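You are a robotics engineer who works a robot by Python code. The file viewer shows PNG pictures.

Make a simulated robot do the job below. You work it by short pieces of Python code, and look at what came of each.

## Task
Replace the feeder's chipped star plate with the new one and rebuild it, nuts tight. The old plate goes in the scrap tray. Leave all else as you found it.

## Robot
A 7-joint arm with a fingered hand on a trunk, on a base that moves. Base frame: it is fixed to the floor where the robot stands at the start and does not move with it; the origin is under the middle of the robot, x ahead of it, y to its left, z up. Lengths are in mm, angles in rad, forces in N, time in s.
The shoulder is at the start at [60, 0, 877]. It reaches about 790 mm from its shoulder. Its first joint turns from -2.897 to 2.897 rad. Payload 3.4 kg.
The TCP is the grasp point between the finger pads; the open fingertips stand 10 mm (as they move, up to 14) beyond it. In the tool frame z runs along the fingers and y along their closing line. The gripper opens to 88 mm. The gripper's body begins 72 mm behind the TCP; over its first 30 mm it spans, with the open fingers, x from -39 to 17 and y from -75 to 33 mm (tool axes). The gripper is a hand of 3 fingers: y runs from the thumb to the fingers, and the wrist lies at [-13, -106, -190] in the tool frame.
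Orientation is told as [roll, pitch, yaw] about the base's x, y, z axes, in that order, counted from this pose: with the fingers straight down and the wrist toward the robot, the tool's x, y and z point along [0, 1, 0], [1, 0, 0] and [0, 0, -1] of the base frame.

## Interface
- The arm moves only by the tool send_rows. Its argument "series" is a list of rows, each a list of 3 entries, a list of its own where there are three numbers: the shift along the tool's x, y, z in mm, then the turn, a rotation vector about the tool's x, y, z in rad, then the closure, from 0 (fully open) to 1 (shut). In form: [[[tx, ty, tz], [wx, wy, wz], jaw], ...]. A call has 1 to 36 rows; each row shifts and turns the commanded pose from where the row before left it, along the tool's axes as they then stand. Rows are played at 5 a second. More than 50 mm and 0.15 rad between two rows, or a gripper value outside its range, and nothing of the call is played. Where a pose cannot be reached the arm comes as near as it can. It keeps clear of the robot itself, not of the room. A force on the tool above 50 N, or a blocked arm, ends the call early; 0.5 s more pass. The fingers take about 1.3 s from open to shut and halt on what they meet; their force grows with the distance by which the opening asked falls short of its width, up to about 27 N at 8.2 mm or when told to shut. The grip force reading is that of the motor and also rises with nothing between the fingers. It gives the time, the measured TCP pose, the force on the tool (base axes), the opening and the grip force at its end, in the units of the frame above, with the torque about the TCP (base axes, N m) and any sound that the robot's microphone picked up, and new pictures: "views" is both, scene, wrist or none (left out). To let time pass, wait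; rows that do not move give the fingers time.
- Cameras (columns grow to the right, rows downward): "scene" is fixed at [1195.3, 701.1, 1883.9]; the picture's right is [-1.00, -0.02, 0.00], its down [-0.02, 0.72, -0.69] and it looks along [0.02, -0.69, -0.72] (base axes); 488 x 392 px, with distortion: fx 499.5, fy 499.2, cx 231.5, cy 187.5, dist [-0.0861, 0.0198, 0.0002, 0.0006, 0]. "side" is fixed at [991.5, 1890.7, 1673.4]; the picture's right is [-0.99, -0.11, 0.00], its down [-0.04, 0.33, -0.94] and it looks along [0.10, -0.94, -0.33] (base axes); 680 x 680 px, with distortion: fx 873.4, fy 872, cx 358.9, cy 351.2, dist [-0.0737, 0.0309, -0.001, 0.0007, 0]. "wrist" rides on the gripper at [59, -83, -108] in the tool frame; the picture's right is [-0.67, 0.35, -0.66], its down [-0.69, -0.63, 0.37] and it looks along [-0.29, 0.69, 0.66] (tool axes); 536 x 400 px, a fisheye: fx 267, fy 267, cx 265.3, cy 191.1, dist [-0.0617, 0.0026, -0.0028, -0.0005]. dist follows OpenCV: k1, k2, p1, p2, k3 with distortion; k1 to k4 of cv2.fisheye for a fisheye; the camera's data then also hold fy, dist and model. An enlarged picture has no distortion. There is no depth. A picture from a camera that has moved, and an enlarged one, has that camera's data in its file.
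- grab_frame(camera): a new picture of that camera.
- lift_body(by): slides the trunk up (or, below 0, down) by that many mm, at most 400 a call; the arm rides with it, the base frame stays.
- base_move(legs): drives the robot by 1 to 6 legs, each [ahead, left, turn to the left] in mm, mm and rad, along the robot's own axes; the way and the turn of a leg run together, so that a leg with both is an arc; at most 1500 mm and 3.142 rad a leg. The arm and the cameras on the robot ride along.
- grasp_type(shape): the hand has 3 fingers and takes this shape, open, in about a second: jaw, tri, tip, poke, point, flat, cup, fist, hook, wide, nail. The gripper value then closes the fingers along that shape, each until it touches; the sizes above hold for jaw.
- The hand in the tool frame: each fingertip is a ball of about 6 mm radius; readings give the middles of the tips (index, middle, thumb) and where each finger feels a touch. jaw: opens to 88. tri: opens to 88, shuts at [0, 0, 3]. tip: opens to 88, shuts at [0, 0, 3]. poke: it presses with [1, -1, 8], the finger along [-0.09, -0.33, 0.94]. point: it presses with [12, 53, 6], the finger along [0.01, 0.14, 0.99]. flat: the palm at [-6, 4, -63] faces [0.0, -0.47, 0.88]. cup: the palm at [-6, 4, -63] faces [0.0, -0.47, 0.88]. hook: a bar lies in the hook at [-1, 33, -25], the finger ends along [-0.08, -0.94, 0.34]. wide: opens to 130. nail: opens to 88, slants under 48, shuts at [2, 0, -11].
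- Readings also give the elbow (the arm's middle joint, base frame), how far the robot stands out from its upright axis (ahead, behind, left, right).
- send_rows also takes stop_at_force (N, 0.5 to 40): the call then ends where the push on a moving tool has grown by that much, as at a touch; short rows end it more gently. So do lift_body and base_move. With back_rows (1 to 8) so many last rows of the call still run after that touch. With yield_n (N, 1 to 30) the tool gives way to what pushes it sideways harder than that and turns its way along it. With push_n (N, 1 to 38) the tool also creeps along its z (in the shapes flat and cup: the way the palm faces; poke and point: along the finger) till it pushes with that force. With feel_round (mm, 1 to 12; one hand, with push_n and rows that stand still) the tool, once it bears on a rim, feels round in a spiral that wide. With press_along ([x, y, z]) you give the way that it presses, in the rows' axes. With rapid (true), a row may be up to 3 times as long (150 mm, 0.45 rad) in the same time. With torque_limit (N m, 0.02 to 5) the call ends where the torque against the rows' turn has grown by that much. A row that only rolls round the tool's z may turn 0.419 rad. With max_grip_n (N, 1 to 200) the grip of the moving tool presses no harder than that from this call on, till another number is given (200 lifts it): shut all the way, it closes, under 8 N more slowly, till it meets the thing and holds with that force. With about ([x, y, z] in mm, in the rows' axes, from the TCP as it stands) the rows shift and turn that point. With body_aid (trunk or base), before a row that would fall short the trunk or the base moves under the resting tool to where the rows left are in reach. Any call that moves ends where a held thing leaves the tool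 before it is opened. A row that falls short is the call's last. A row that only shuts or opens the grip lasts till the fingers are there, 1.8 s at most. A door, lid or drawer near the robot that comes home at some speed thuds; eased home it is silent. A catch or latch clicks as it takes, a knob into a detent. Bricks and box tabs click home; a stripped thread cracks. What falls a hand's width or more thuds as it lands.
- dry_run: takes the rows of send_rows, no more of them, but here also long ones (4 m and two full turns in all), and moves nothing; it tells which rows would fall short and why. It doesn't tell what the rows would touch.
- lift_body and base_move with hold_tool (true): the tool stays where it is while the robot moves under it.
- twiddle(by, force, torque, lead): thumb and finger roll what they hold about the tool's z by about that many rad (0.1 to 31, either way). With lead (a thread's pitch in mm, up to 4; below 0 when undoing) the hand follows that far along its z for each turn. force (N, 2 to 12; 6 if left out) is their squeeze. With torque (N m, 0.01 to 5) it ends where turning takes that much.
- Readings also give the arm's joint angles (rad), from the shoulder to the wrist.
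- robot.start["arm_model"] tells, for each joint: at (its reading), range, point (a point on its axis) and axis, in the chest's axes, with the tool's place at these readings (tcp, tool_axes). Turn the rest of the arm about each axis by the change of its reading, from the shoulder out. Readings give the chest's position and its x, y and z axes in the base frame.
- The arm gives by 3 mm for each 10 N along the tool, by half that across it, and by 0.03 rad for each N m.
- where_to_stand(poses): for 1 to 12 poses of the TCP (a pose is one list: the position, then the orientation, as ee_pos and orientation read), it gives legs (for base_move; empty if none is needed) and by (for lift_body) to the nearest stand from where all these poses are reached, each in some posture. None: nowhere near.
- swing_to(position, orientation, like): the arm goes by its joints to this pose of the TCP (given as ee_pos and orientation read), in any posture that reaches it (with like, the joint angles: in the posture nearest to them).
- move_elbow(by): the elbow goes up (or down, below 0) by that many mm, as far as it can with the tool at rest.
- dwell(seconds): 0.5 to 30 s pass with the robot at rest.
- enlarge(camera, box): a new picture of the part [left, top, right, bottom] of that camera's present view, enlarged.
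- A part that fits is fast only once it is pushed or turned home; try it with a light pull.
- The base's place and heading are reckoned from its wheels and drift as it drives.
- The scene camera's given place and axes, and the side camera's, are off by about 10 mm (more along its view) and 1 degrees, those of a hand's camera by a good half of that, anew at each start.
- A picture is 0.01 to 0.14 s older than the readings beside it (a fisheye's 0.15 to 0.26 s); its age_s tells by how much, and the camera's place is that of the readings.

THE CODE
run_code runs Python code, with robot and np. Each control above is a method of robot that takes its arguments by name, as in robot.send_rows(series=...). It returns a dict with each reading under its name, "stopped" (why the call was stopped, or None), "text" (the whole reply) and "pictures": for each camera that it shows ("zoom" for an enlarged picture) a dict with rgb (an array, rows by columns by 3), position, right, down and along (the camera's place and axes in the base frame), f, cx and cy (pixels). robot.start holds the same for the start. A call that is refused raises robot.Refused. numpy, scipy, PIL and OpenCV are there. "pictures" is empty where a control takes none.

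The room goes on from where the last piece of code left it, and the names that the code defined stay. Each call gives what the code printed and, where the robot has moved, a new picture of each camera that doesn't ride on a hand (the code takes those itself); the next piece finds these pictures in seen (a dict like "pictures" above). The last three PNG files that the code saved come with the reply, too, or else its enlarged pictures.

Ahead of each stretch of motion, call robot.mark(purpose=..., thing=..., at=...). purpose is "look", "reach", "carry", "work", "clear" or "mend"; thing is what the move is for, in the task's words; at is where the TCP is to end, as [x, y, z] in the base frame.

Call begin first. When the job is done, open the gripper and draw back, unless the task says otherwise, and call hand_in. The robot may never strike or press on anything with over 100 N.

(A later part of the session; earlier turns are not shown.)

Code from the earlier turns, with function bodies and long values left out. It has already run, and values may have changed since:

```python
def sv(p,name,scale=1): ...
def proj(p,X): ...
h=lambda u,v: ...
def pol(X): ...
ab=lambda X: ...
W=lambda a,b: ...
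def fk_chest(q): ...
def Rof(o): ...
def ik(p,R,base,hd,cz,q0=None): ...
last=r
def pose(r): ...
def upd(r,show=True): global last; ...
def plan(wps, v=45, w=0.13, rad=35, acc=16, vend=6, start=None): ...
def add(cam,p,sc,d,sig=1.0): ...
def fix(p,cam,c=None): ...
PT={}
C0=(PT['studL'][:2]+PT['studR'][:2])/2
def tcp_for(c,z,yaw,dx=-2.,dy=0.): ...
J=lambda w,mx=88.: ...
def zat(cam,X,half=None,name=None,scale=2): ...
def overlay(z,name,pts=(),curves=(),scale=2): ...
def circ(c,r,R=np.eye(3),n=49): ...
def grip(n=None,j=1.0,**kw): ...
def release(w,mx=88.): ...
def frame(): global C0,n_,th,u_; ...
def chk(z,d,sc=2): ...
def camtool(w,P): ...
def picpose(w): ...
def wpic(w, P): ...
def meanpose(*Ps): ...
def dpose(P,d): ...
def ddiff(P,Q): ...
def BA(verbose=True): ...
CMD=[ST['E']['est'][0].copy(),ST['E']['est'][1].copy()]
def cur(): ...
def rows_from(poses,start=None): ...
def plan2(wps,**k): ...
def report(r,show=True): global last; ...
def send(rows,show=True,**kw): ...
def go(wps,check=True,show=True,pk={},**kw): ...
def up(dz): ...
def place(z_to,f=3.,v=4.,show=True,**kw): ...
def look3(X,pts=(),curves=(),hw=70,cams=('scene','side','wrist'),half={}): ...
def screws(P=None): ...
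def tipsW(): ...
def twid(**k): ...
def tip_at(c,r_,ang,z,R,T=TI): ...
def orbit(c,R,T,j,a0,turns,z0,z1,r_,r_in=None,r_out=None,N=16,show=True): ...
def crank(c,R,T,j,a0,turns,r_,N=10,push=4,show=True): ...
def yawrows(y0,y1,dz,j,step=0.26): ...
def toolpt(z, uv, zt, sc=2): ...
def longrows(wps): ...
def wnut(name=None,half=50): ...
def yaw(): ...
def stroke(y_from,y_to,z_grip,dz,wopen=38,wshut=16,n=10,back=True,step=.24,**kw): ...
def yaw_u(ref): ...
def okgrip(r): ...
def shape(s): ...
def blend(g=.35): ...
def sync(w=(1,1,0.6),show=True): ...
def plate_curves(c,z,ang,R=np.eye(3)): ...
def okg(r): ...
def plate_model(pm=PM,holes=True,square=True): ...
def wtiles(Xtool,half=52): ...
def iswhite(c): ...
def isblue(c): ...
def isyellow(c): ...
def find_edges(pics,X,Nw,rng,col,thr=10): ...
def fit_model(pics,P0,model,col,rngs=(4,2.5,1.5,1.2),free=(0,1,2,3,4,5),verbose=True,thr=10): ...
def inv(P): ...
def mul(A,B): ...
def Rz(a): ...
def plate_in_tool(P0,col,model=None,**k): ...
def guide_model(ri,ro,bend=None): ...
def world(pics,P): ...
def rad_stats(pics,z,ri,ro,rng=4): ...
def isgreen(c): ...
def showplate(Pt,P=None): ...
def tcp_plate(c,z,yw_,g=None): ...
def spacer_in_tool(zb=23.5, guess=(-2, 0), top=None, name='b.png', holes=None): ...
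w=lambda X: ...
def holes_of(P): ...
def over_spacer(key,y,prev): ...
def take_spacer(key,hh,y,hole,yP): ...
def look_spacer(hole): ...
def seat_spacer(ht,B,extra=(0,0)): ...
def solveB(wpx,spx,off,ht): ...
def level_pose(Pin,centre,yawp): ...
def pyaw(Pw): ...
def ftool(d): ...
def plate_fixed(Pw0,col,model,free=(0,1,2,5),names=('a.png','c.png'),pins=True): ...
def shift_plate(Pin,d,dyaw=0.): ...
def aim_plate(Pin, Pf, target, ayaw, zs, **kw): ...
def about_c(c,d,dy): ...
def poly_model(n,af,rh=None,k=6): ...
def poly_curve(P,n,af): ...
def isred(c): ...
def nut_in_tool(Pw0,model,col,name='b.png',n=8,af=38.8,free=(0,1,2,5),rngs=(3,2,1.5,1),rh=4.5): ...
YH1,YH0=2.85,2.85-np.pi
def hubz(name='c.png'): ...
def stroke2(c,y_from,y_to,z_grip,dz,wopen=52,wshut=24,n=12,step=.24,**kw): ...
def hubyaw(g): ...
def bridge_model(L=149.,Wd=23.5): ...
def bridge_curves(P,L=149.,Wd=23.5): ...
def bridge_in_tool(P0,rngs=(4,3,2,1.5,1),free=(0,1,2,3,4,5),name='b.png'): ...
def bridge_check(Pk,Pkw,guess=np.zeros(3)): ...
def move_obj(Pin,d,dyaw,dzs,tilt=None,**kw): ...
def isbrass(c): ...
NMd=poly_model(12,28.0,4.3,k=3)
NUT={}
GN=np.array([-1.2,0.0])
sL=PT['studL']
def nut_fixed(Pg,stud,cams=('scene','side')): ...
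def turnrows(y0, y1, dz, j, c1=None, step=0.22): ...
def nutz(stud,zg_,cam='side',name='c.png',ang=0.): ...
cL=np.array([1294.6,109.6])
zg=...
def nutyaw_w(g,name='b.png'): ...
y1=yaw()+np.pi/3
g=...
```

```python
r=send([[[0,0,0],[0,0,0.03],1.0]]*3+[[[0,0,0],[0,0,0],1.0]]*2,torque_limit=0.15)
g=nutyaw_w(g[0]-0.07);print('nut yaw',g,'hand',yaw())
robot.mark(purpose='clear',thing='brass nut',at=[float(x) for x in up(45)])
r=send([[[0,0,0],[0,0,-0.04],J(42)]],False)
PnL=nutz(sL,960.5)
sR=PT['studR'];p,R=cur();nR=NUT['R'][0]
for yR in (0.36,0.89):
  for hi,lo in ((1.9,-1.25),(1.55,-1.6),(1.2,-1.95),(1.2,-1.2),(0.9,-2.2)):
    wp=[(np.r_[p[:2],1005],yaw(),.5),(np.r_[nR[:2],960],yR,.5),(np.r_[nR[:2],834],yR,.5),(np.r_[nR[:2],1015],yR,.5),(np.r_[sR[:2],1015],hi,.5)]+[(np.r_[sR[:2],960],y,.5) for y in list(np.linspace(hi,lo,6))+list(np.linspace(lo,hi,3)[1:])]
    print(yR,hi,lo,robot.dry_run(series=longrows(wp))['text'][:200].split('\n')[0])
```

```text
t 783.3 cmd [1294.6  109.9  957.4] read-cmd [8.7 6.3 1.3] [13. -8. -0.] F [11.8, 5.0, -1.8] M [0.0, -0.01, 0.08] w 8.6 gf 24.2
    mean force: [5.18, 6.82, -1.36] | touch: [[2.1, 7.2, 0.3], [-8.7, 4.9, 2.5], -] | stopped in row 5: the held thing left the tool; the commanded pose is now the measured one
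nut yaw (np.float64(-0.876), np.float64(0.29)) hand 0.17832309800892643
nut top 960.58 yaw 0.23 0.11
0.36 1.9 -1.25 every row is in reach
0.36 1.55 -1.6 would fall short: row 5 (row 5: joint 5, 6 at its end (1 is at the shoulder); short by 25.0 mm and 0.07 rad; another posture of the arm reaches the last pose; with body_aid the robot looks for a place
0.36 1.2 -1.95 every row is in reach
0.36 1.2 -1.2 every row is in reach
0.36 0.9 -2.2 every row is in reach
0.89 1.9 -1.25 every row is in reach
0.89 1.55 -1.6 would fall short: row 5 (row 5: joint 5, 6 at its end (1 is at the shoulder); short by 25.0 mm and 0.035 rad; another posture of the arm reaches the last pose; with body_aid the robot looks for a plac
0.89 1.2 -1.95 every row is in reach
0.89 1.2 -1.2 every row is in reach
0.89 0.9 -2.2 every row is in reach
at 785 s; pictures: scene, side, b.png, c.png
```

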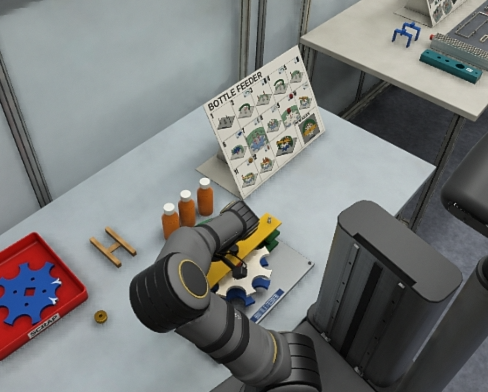

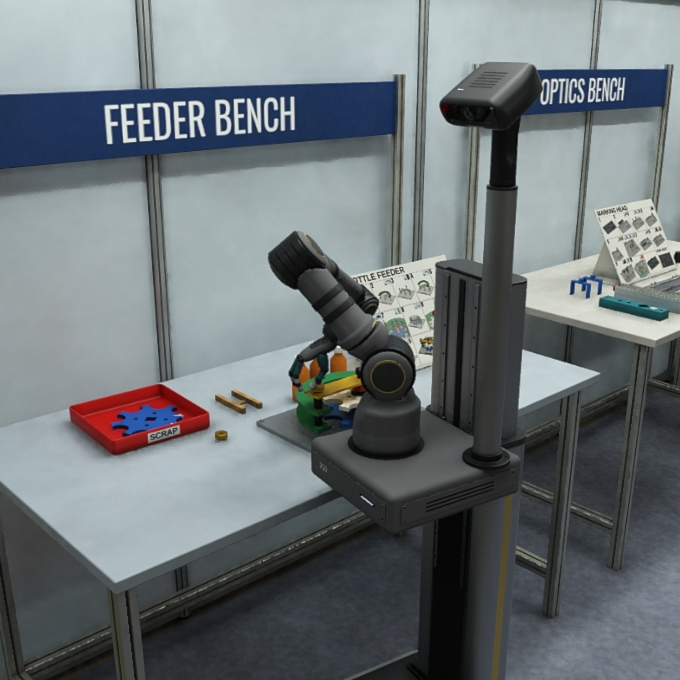

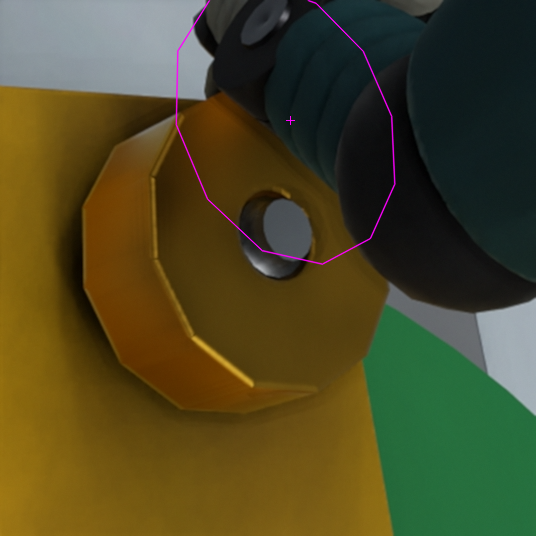

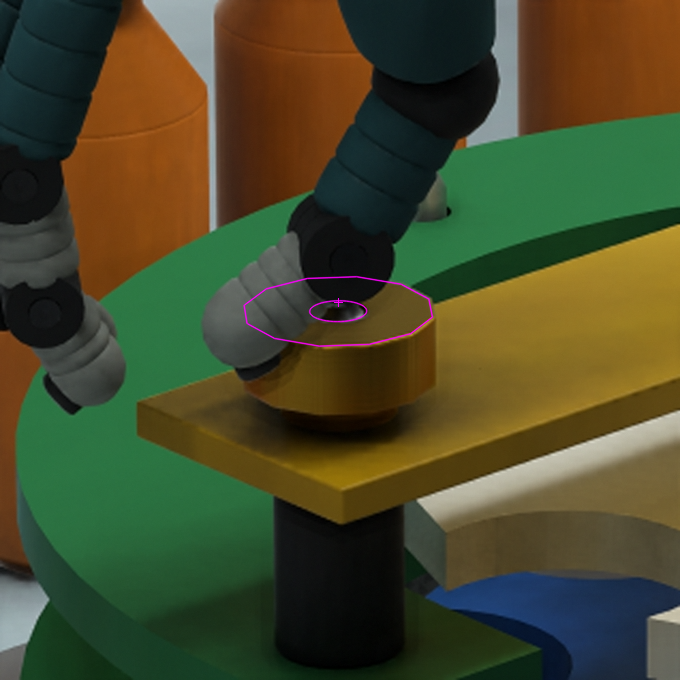

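```python
print(last['text']);print(cur()[0],yaw())
wz=robot.grab_frame(camera='wrist')['pictures']['wrist'];sv(wz,'b.png',2);print(picpose(wz)[0])
z2=zat('side',np.r_[sL[:2],975],half=36,name='c.png',scale=1)
```

```text
time: 784.9
ee_pos: [1306.8, 119.8, 959.2]
orientation: [0.013, -0.013, 0.216]
ft_force: [20.7, 12.5, 1.3]
moment: [-0.02, 0.03, -0.12]
gripper_width: 30.5
gripper_force: 0.0
shape: jaw
fingertips: [[5.1, 24.4, 3.0], [-8.8, 24.9, 2.6], [8.6, 1.2, -5.1]]
touch: [-, -, [4.6, -3.1, 0.3]]
joint angles: [0.585, 0.709, -1.525, 2.337, -1.742, -1.454, 0.75]
elbow: [1290.3, 338.5, 1300.2]
joints allow a turn about the tool's z of: [0.524, -4.189]
trunk travel left (down, up): [-576.0, 14.0]
robot x, y, heading: [1070.8, 316.7, 0.691]
stands out: [272.0, 274.0, 280.0, 342.0]
chest position: [1073.1, 316.5, 1103.5]
chest axes: [[0.7695, 0.6387, -0.0025], [-0.6387, 0.7695, 0.0005], [0.0022, 0.0012, 1.0]]
[1294.6  109.9  957.4] 0.21832309800892652
[1307.67  121.51  960.13]
at 785 s; pictures: b.png, c.png
```

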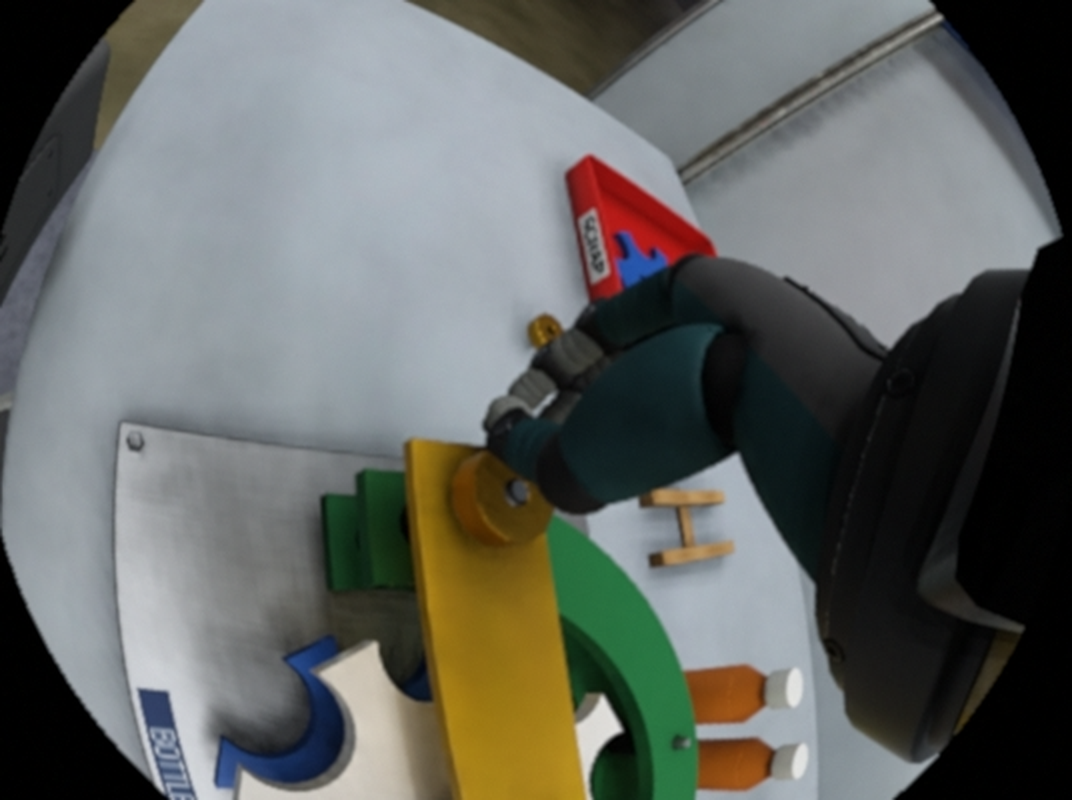

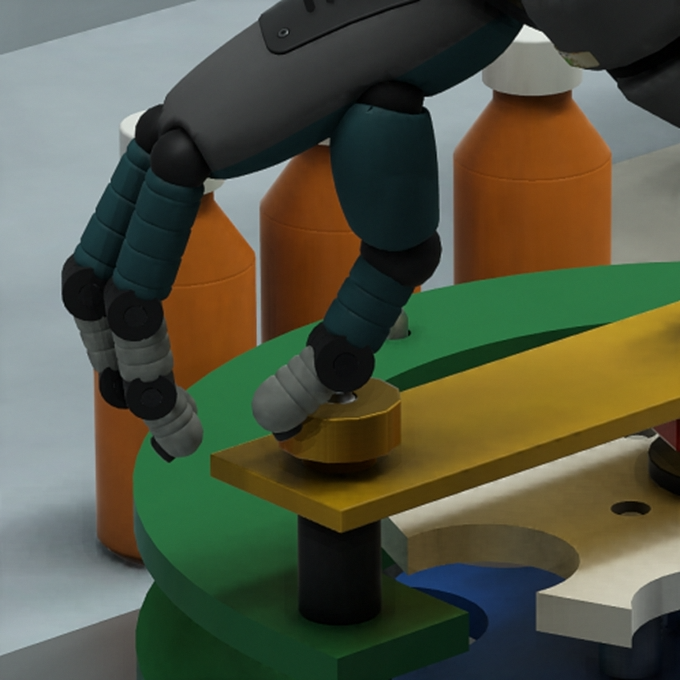

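```python
CMD[0]=np.array([1303.3,116.2,958.7])
robot.mark(purpose='mend',thing='brass nut',at=[1311.0,121.0,985.0])
p,R=cur()
r=send(rows_from([(p+[3,2,0],R,J(12)),(p+[6,4,1],R,J(6)),(p+[8,5,3],R,J(6)),(p+[8,5,3],R,J(6))]),max_grip_n=6)
if np.linalg.norm(r['ft_force'])<10:
    r=go([(p+[8,5,28],R,J(14))],pk=dict(v=12))
    sync()
print(last['fingertips'])
PnL=nutz(sL,960.5)
```

```text
t 786.4 cmd [1311.3  121.2  961.7] read-cmd [-3.3 -0.1 -0.8] [13. -7. -6.] F [3.6, 6.2, -1.2] M [0.0, -0.02, -0.03] w 11.0 gf 5.7
    touch: [-, -, [2.9, -2.4, 0.8]]
t 787.5 cmd [1311.3  121.2  986.7] read-cmd [-6.6 -3.8 -0.1] [12. -5. -4.] F [-0.2, -0.3, 0.1] M [0.03, 0.01, 0.03] w 14.9 gf 0.0
sync [-6.6  -3.8  -0.1  12.46 -5.45 -4.28] [-6.49 -2.21  0.72 11.6  -5.   -4.04]
[[5.7, 11.3, 3.0], [-9.1, 12.6, 3.3], [-0.7, -14.6, 2.4]]
nut top 960.52 yaw 0.264 0.15
at 788 s; pictures: scene, side, c.png
```

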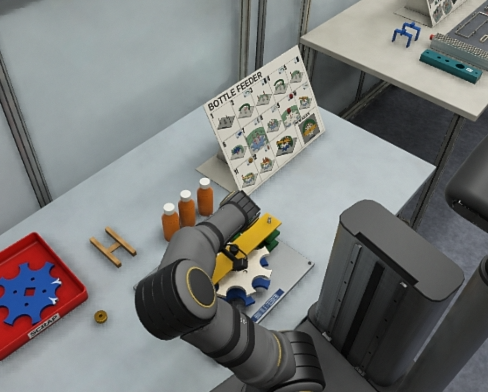

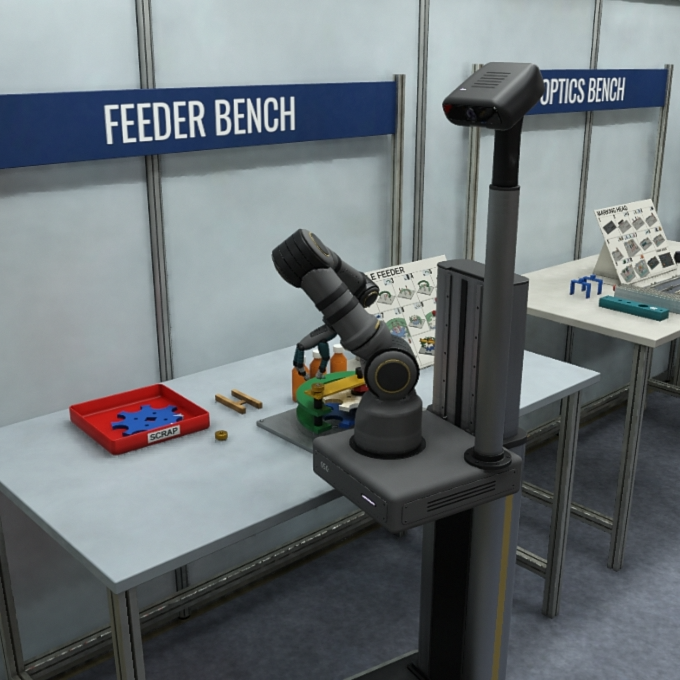

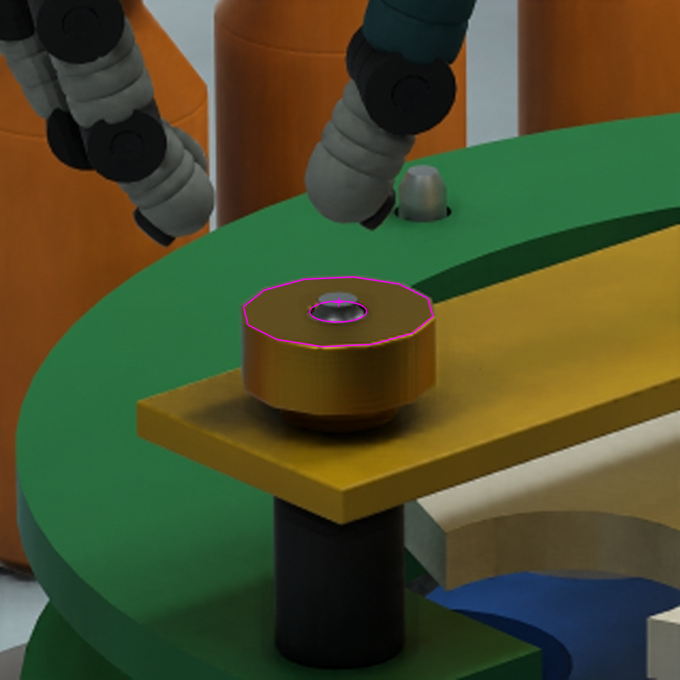

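```python
yR=pyaw(NUT['R'])+np.pi/3;TR=tcp_plate(NUT['R'][0],834.0,yR,GN);p,R=cur()
robot.mark(purpose='reach',thing='brass nut',at=[float(x) for x in TR])
r=go([(np.r_[W(190,70)[:2],1000],0.6,J(40)),(np.r_[TR[:2],950],yR,J(44)),(np.r_[TR[:2],853],yR,J(44))],pk=dict(v=42,rad=35,w=0.14))
print(last['joint angles'])
Pm=meanpose(pose(last),picpose(robot.grab_frame(camera='wrist')['pictures']['wrist']));ez=Pm[0][2]-cur()[0][2];print(ez)
Pn_=nut_in_tool((NUT['R'][0]-[0,0,ez],NUT['R'][1]),NMd,isbrass,n=12,af=28,rh=4.3,free=(0,1,5))
z2=zat('side',NUT['R'][0]+[0,0,10],half=24);overlay(z2,'a.png',[cur()[0]]+tipsW(),[],scale=1)
z1=zat('scene',np.r_[C0[:2],930],half=70);overlay(z1,'c.png',[sL,sR],[],scale=2)
```

```text
t 790.2 cmd [1518.09  126.67  853.  ] read-cmd [2.31 0.23 1.2 ] [ 1. -3.  0.] F [0.0, -0.1, 0.5] M [-0.01, -0.03, 0.0] w 42.6 gf 0.0
[0.819, 1.18, -0.932, 1.454, -1.588, -1.471, 0.785]
0.5294180504714632
fit n 44 med|r| 0.181 inl 0.84
nut world [1516.77  126.5   835.89] yaw -0.135 in tool [ 0.91 -0.96 17.11] tilt [0. 0.]
at 790 s; pictures: scene, side, b.png, a.png, c.png
```

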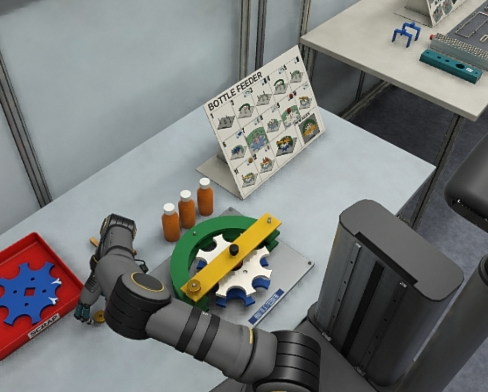

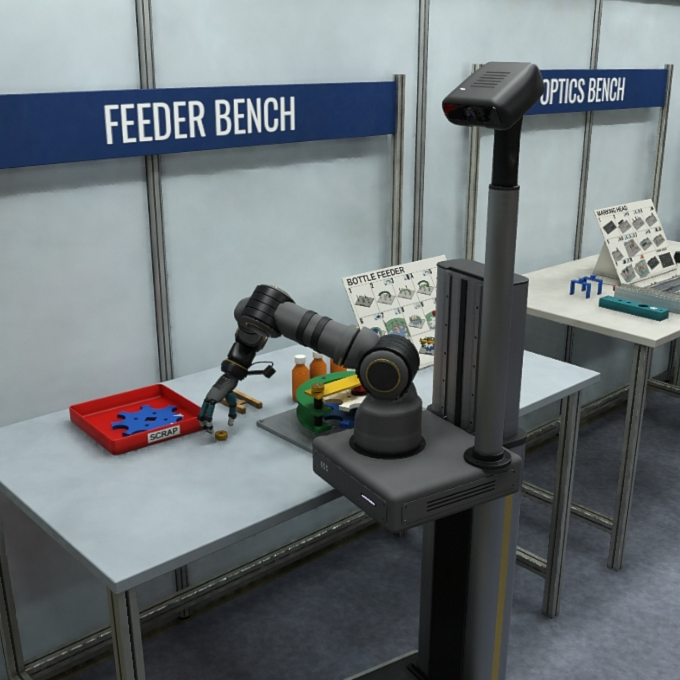

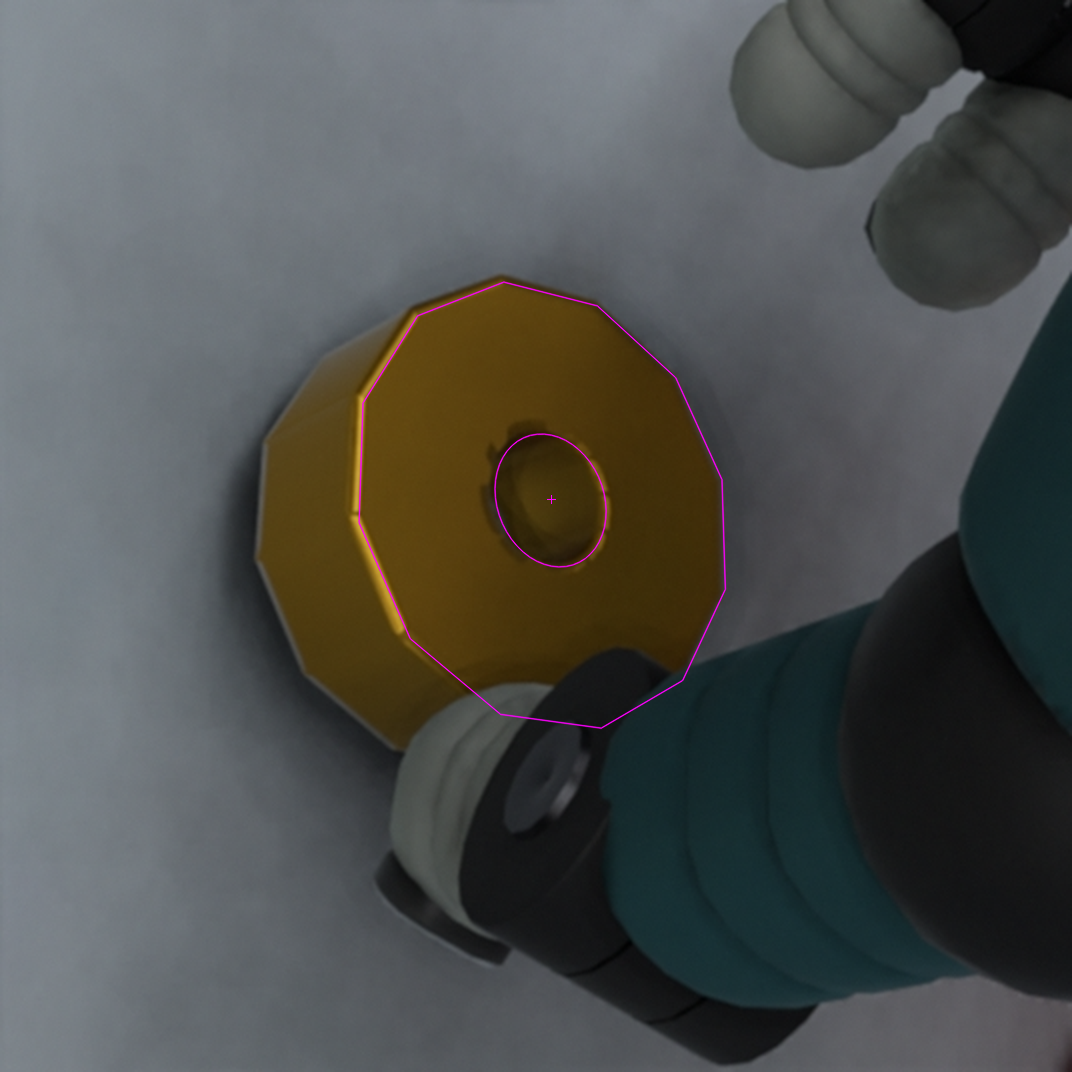

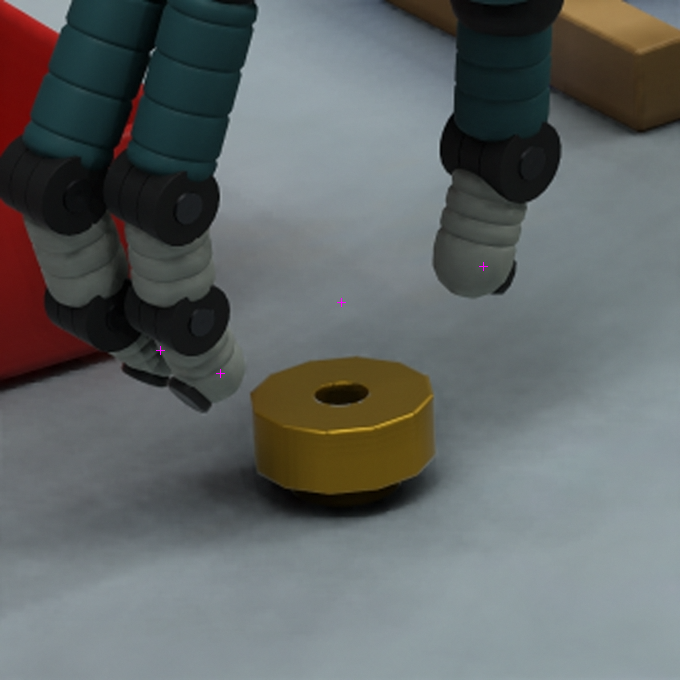

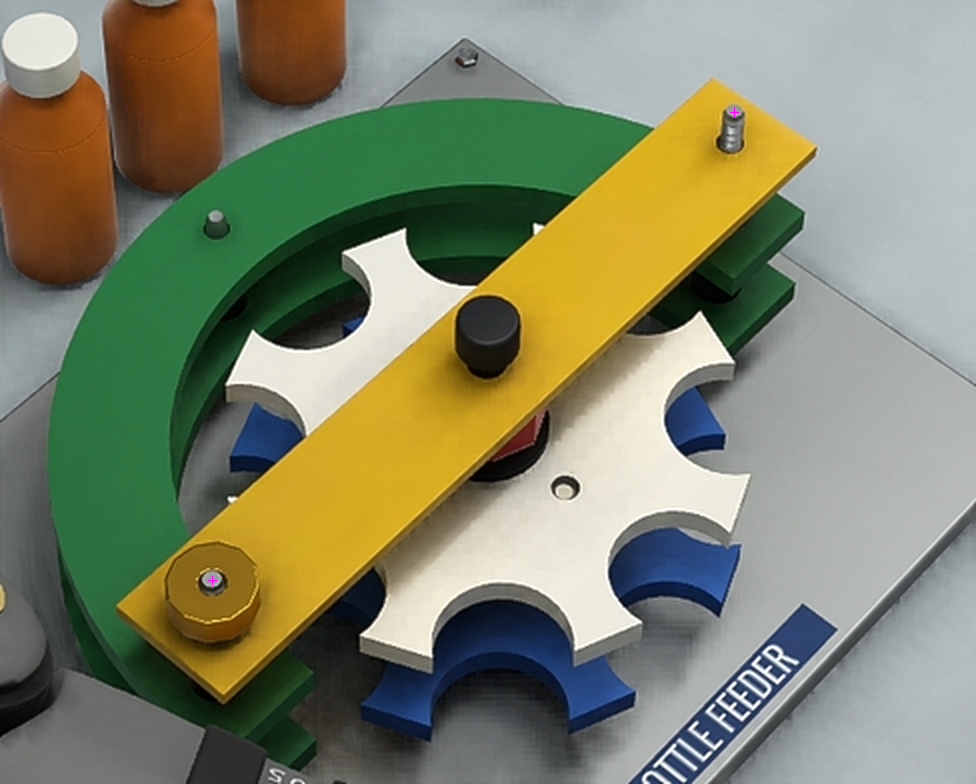

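```python
import inspect
print(cur(), Pn_, yR, GN, sR, sL)
```

```text
(array([1518.09,  126.67,  853.  ]), array([[-0.78,  0.63, -0.  ],
       [ 0.63,  0.78, -0.  ],
       [ 0.  ,  0.  , -1.  ]])) (array([1516.77,  126.5 ,  835.89]), array([[ 0.99,  0.13,  0.  ],
       [-0.13,  0.99,  0.  ],
       [ 0.  ,  0.  ,  1.  ]])) 0.8868517052953035 [-1.2  0. ] [1128.51  -88.97  961.88] [1295.21  110.61  962.02]
at 790 s; pictures: none, as the robot has not moved
```

```python
TR=tcp_plate(Pn_[0],Pn_[0][2]-2.6,yR,GN);print(TR)
robot.mark(purpose='reach',thing='second brass nut',at=[float(x) for x in TR])
r=go([(TR,yR,J(40))],pk=dict(v=9),stop_at_force=6)
r=grip(10)
print(r['text'])
z=zat('wrist',Pn_[0],half=50,name='a.png')
```

```text
[1515.84  127.25  833.29]
t 791.4 cmd [1515.84  127.25  833.29] read-cmd [1.16 2.45 0.91] [ 1. -3.  0.] F [-0.4, -0.7, -0.5] M [0.0, 0.01, -0.01] w 40.1 gf 0.0
t 792.8 cmd [1515.84  127.25  833.29] read-cmd [-0.94  0.15  1.31] [ 1. -3.  0.] F [-0.6, 1.1, 0.3] M [0.03, -0.03, -0.01] w 23.0 gf 6.6
    mean force: [0.07, 0.05, 0.26] | touch: [[4.8, 12.7, 2.8], [-6.5, 12.7, 2.5], [1.6, -15.0, 3.0]]
   tips [[5.2, 16.5, 2.8], [-8.5, 17.0, 3.1], [0.0, -19.1, 1.9]]
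time: 792.8
ee_pos: [1514.9, 127.4, 834.6]
orientation: [-0.002, -0.003, 0.887]
ft_force: [-0.6, 1.1, 0.3]
mean force: [0.07, 0.05, 0.26]
moment: [0.03, -0.03, -0.01]
gripper_width: 23.0
gripper_force: 6.6
shape: jaw
fingertips: [[5.2, 16.5, 2.8], [-8.5, 17.0, 3.1], [0.0, -19.1, 1.9]]
touch: [[4.8, 12.7, 2.8], [-6.5, 12.7, 2.5], [1.6, -15.0, 3.0]]
joint angles: [0.827, 1.213, -0.908, 1.457, -1.567, -1.447, 0.756]
elbow: [1363.3, 293.6, 1174.0]
joints allow a turn about the tool's z of: [4.363, -4.538]
trunk travel left (down, up): [-576.0, 14.0]
robot x, y, heading: [1070.6, 316.5, 0.691]
stands out: [285.0, 274.0, 280.0, 515.0]
chest position: [1069.8, 313.3, 1103.1]
chest axes: [[0.7698, 0.6383, 0.0006], [-0.6383, 0.7698, 0.0003], [-0.0002, -0.0006, 1.0]]
at 793 s; pictures: scene, side, a.png
```

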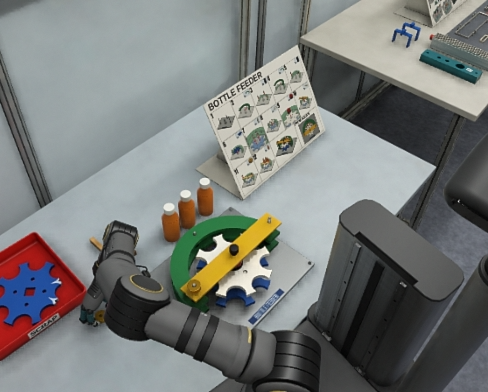

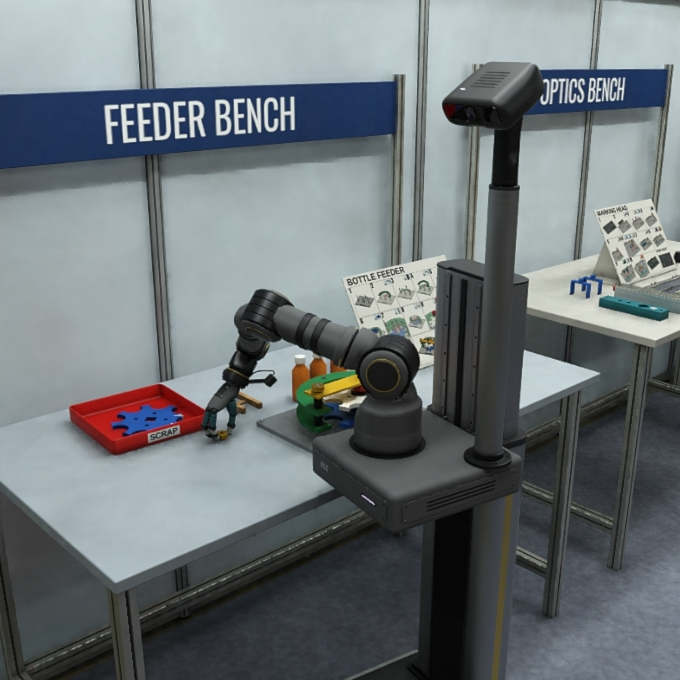

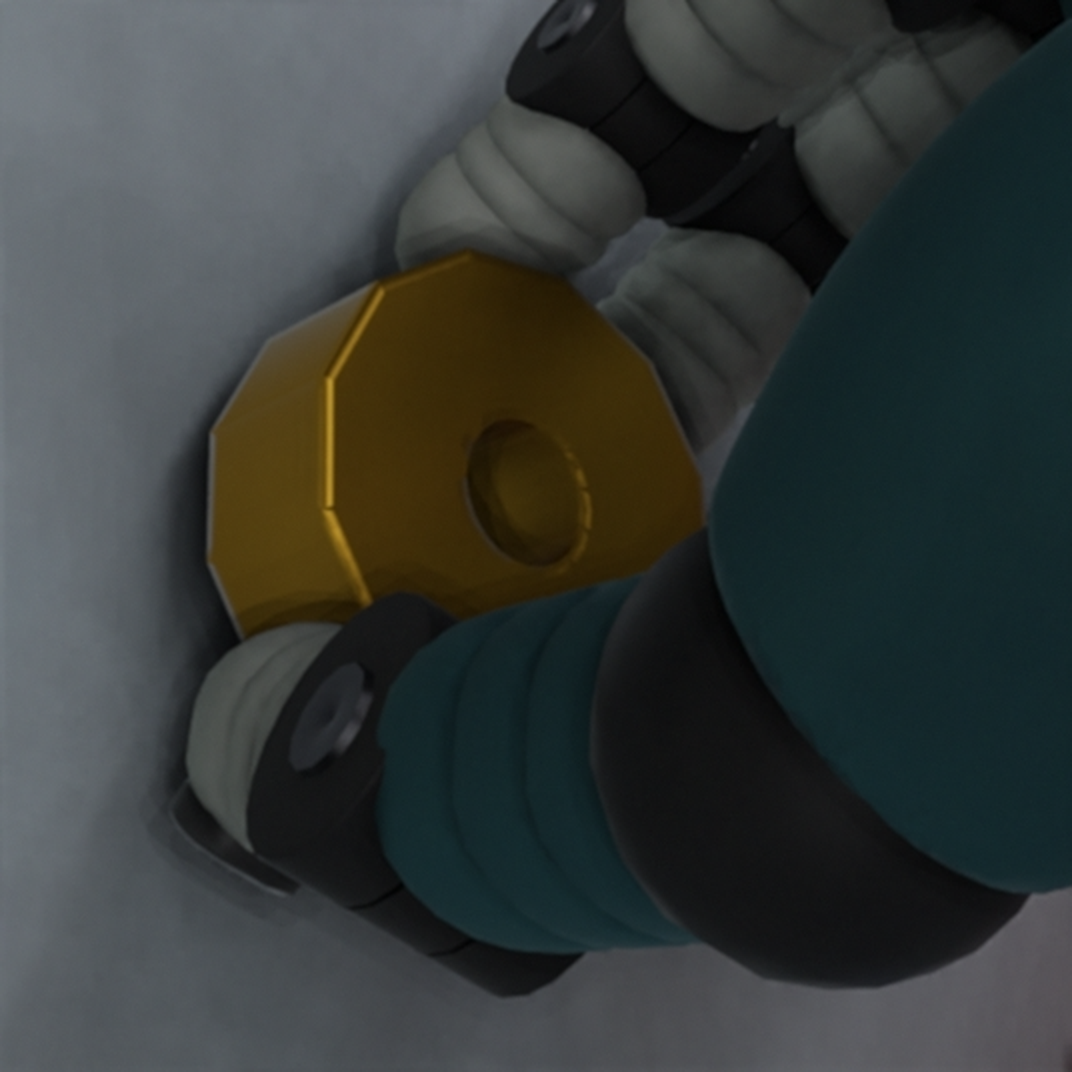

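```python
Pn1=nut_in_tool(Pn_,NMd,isbrass,n=12,af=28,rh=4.3,free=(0,1,2,5))
Pin=mul(inv(cur()),Pn1);print(Pin[0])
yS=1.2
TS=tcp_plate(sR,983.,yS,Pin[0][:2]);print(TS)
p=CMD[0].copy()
mid=np.r_[p[:2]+(TS[:2]-p[:2])*0.12,1000]
wps=[(p+[0,0,70],yR,1.0),(mid,yR+0.05,1.0),(np.r_[p[:2]+(TS[:2]-p[:2])*0.4,1018],1.0,1.0),(np.r_[TS[:2]+(p[:2]-TS[:2])*0.04,1015],yS,1.0),(TS,yS,1.0)]
rows=rows_from(plan2(wps));print(len(rows))
print(robot.dry_run(series=rows[:36])['text'])
```

```text
fit n 29 med|r| 0.1 inl 0.86
nut world [1518.18  125.83  835.1 ] yaw -0.143 in tool [-2.71  0.37 -1.81] tilt [0. 0.]
[-2.71  0.37 -1.81]
[1125.85  -88.33  983.  ]
16
every row is in reach
fingertips at the last pose, as now bent (base frame): [[1127.0, -70.0, 979.0], [1140.0, -75.0, 979.0], [1119.0, -106.0, 980.0]]
at 793 s; pictures: scene, side, b.png
```

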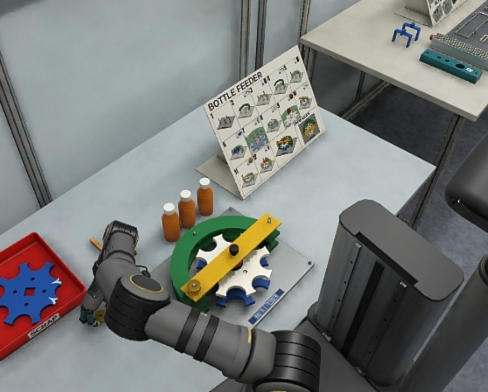

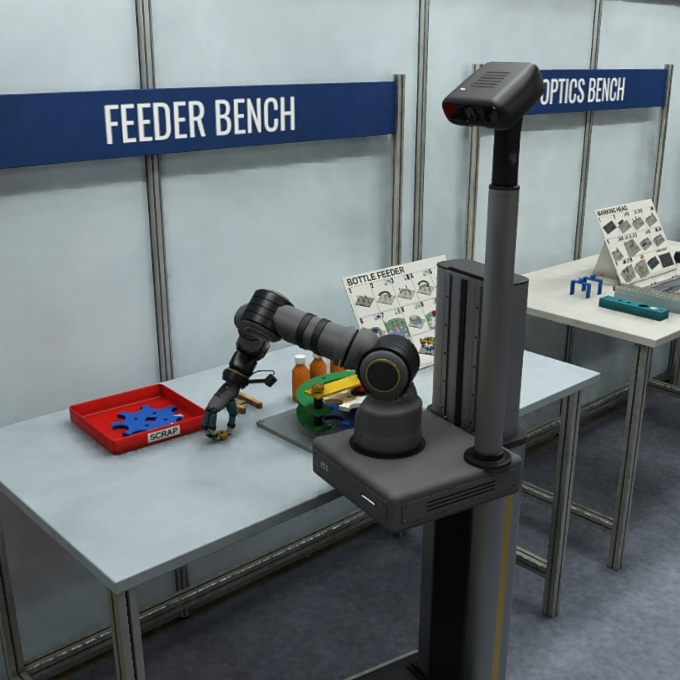

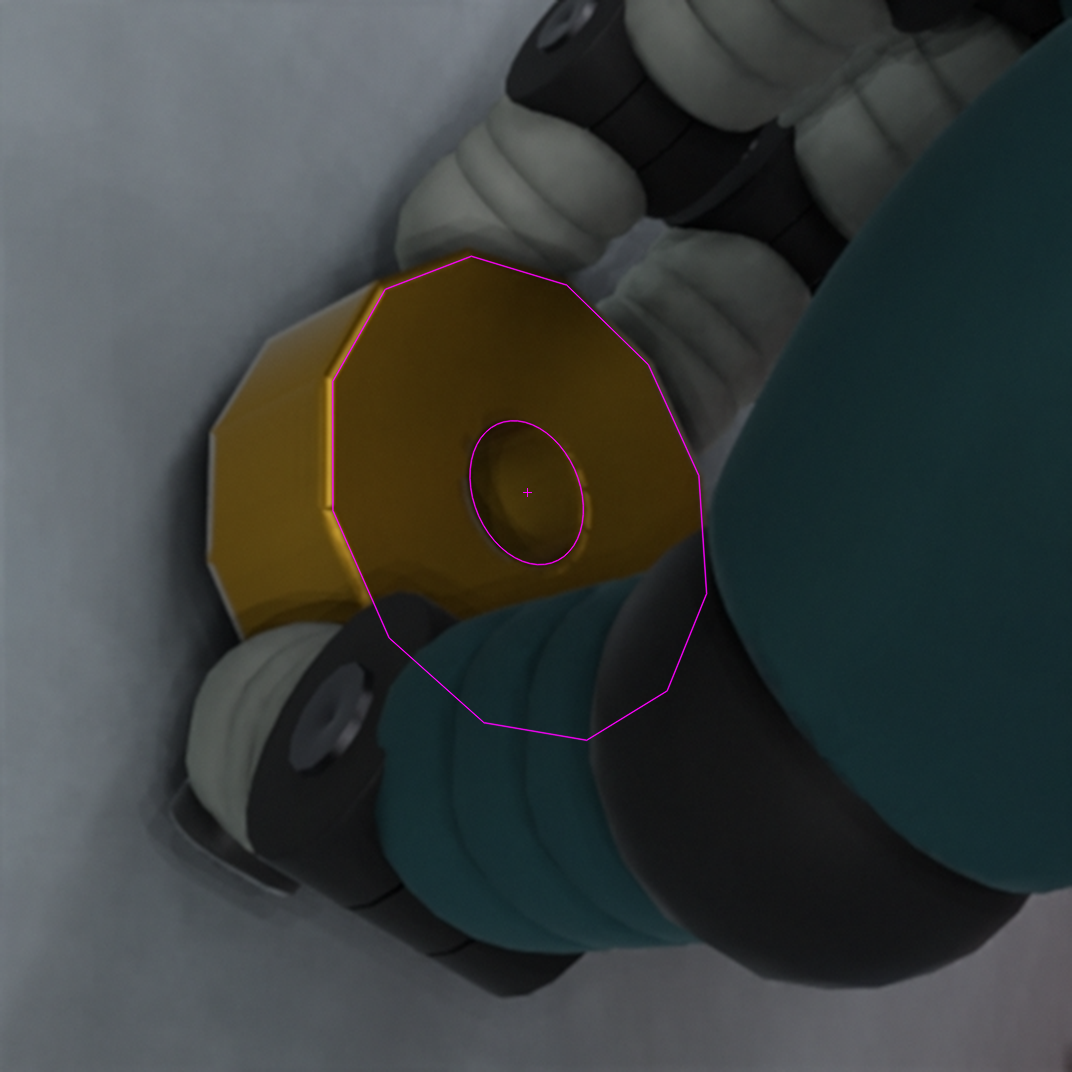

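```python
TS=tcp_plate(sR,983.,yS,np.array([-1.6,0.]))
wps=[(p+[0,0,70],yR,1.0),(mid,yR+0.05,1.0),(np.r_[p[:2]+(TS[:2]-p[:2])*0.4,1018],1.0,1.0),(np.r_[TS[:2]+(p[:2]-TS[:2])*0.04,1015],yS,1.0),(TS,yS,1.0)]
robot.mark(purpose='carry',thing='second brass nut onto the right stud',at=[float(x) for x in tcp_plate(sR,963.,yS,np.array([-1.6,0.]))])
r=go(wps)
print(r['text'])
sync()
Pg=mul(cur(),Pin)
Pn2=nut_in_tool(Pg,NMd,isbrass,n=12,af=28,rh=4.3,free=(0,1,5))
z=zat('scene',sR+[0,0,5],half=22,name='a.png')
w=robot.grab_frame(camera='wrist')['pictures']['wrist'];sv(w,'c.png',2)
```

```text
t 796.5 cmd [1127.02  -88.39  983.  ] read-cmd [-0.32 -0.91 -1.6 ] [ 2. -3. -2.] F [-0.4, 0.1, -0.7] M [-0.02, -0.02, 0.0] w 22.6 gf 10.1
    touch: [[4.4, 12.2, 2.8], [-6.8, 12.8, 2.4], [-0.5, -15.5, 2.0]]
time: 796.5
ee_pos: [1126.7, -89.3, 981.4]
orientation: [-0.002, -0.003, 1.198]
ft_force: [-0.4, 0.1, -0.7]
moment: [-0.02, -0.02, 0.0]
gripper_width: 22.6
gripper_force: 10.1
shape: jaw
fingertips: [[4.7, 15.4, 3.1], [-9.6, 15.9, 3.1], [0.0, -19.1, 1.9]]
touch: [[4.4, 12.2, 2.8], [-6.8, 12.8, 2.4], [-0.5, -15.5, 2.0]]
joint angles: [2.042, 1.056, -0.59, 0.834, -2.517, -2.004, 0.173]
elbow: [1151.0, 118.6, 1207.2]
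joints allow a turn about the tool's z of: [3.316, -3.142]
trunk travel left (down, up): [-576.0, 14.0]
robot x, y, heading: [1070.6, 316.5, 0.691]
stands out: [272.0, 363.0, 280.0, 468.0]
chest position: [1070.0, 314.3, 1102.2]
chest axes: [[0.7698, 0.6383, 0.0016], [-0.6383, 0.7698, 0.0003], [-0.001, -0.0013, 1.0]]
sync [-0.32 -0.91 -1.6   2.07 -2.95 -2.  ] [ 1.4   0.11 -1.78  2.37 -3.3  -4.23]
fit n 14 med|r| 0.198 inl 0.86
nut world [1130.25  -88.63  983.51] yaw 0.192 in tool [-2.6   1.09 -1.81] tilt [-0.14 -0.1 ]
at 796 s; pictures: scene, side, b.png, a.png, c.png
```

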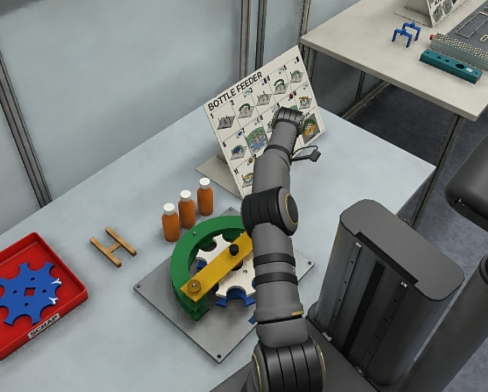

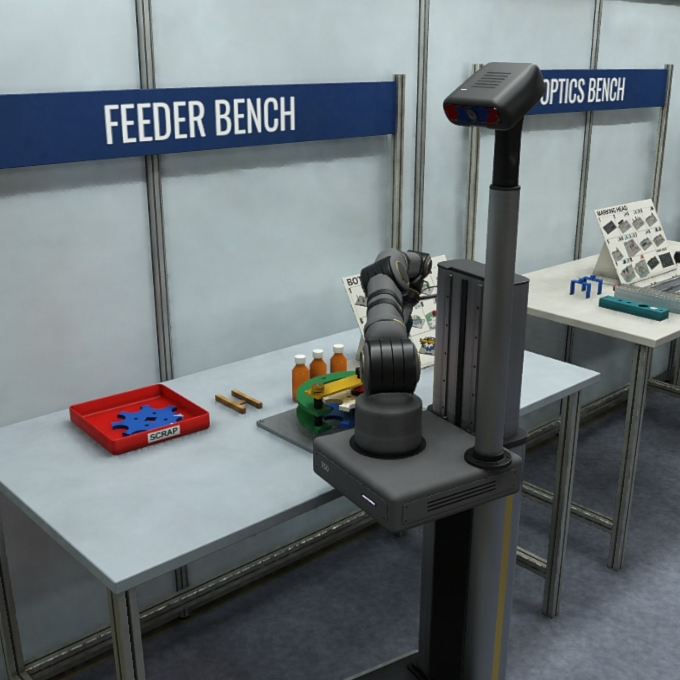

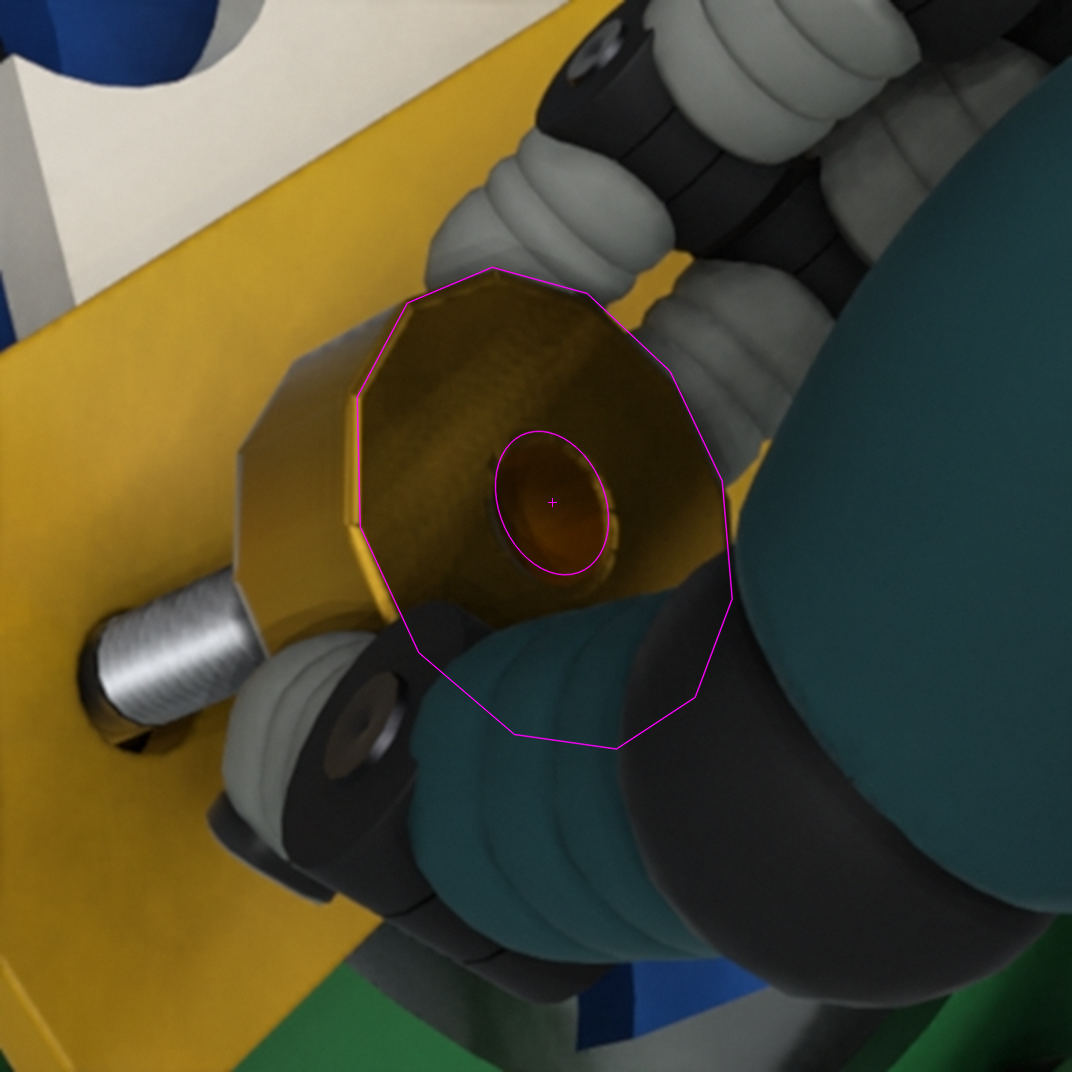

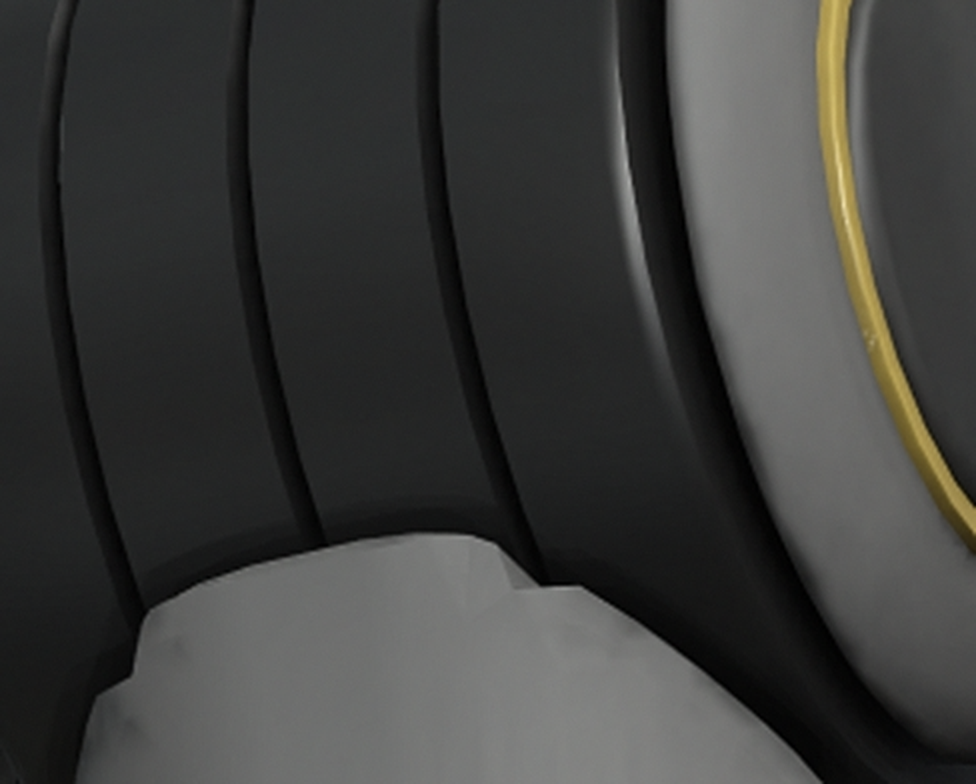

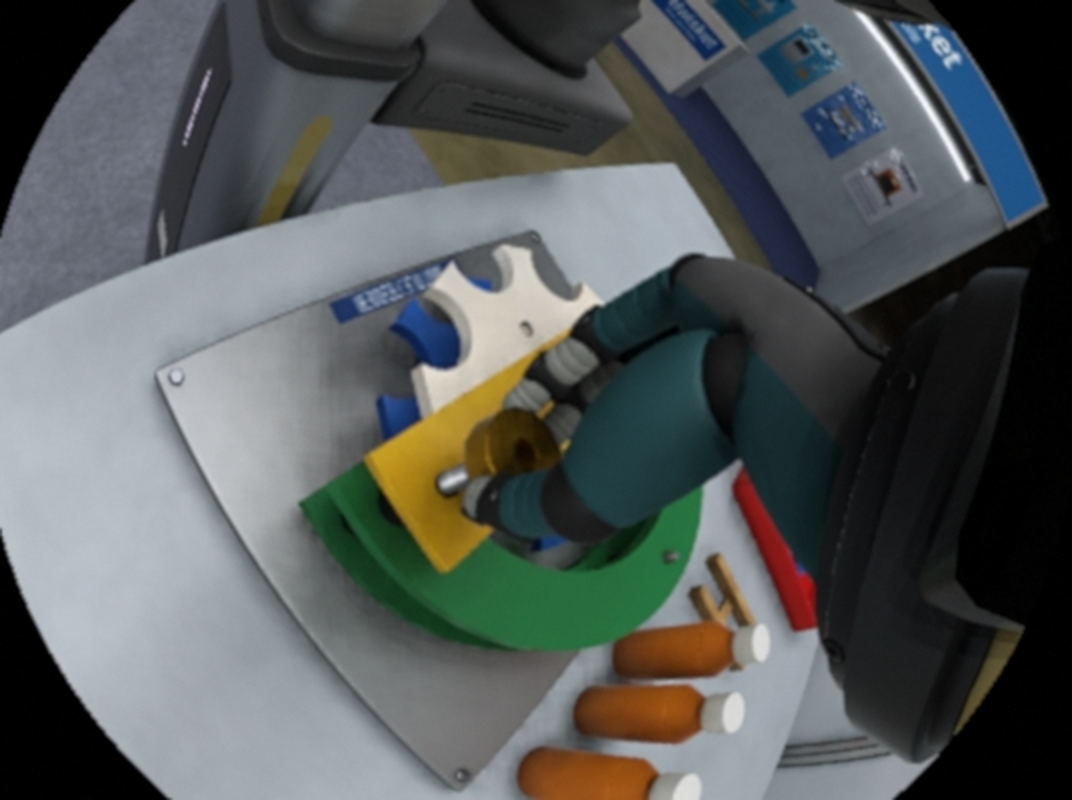

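```python
z=zat('wrist',np.r_[sR[:2],955],half=40);z['raw']=picpose(z);z=wpic(z,cur())
def vline(c,r,z0,z1,pic):
    d=np.array(fix(pic,'wrist')['position'])[:2]-c[:2];d/=np.linalg.norm(d);n=np.array([-d[1],d[0]])
    return [np.array([np.r_[c[:2]+s*r*n,zz] for zz in np.linspace(z0,z1,8)]) for s in (1,-1)]
overlay(z,'a.png',[np.r_[sR[:2],944]],[circ(np.r_[sR[:2],944],4),circ(np.r_[sR[:2],944],5.5),circ(sR,4),poly_curve(Pn2,12,28),poly_curve((Pn2[0]-[0,0,12],Pn2[1]),12,28)]+vline(sR,4,938,962,z))
zS=z
print(robot.dry_run(series=[[[0,0,17],[0,0,0],1.0]]+yawrows(1.2,-1.94,-0.6,1.0))['text'])
```

```text
every row is in reach
fingertips at the last pose, as now bent (base frame): [[1126.0, -105.0, 961.0], [1112.0, -99.0, 961.0], [1134.0, -70.0, 962.0]]
at 796 s; pictures: scene, side, a.png
```

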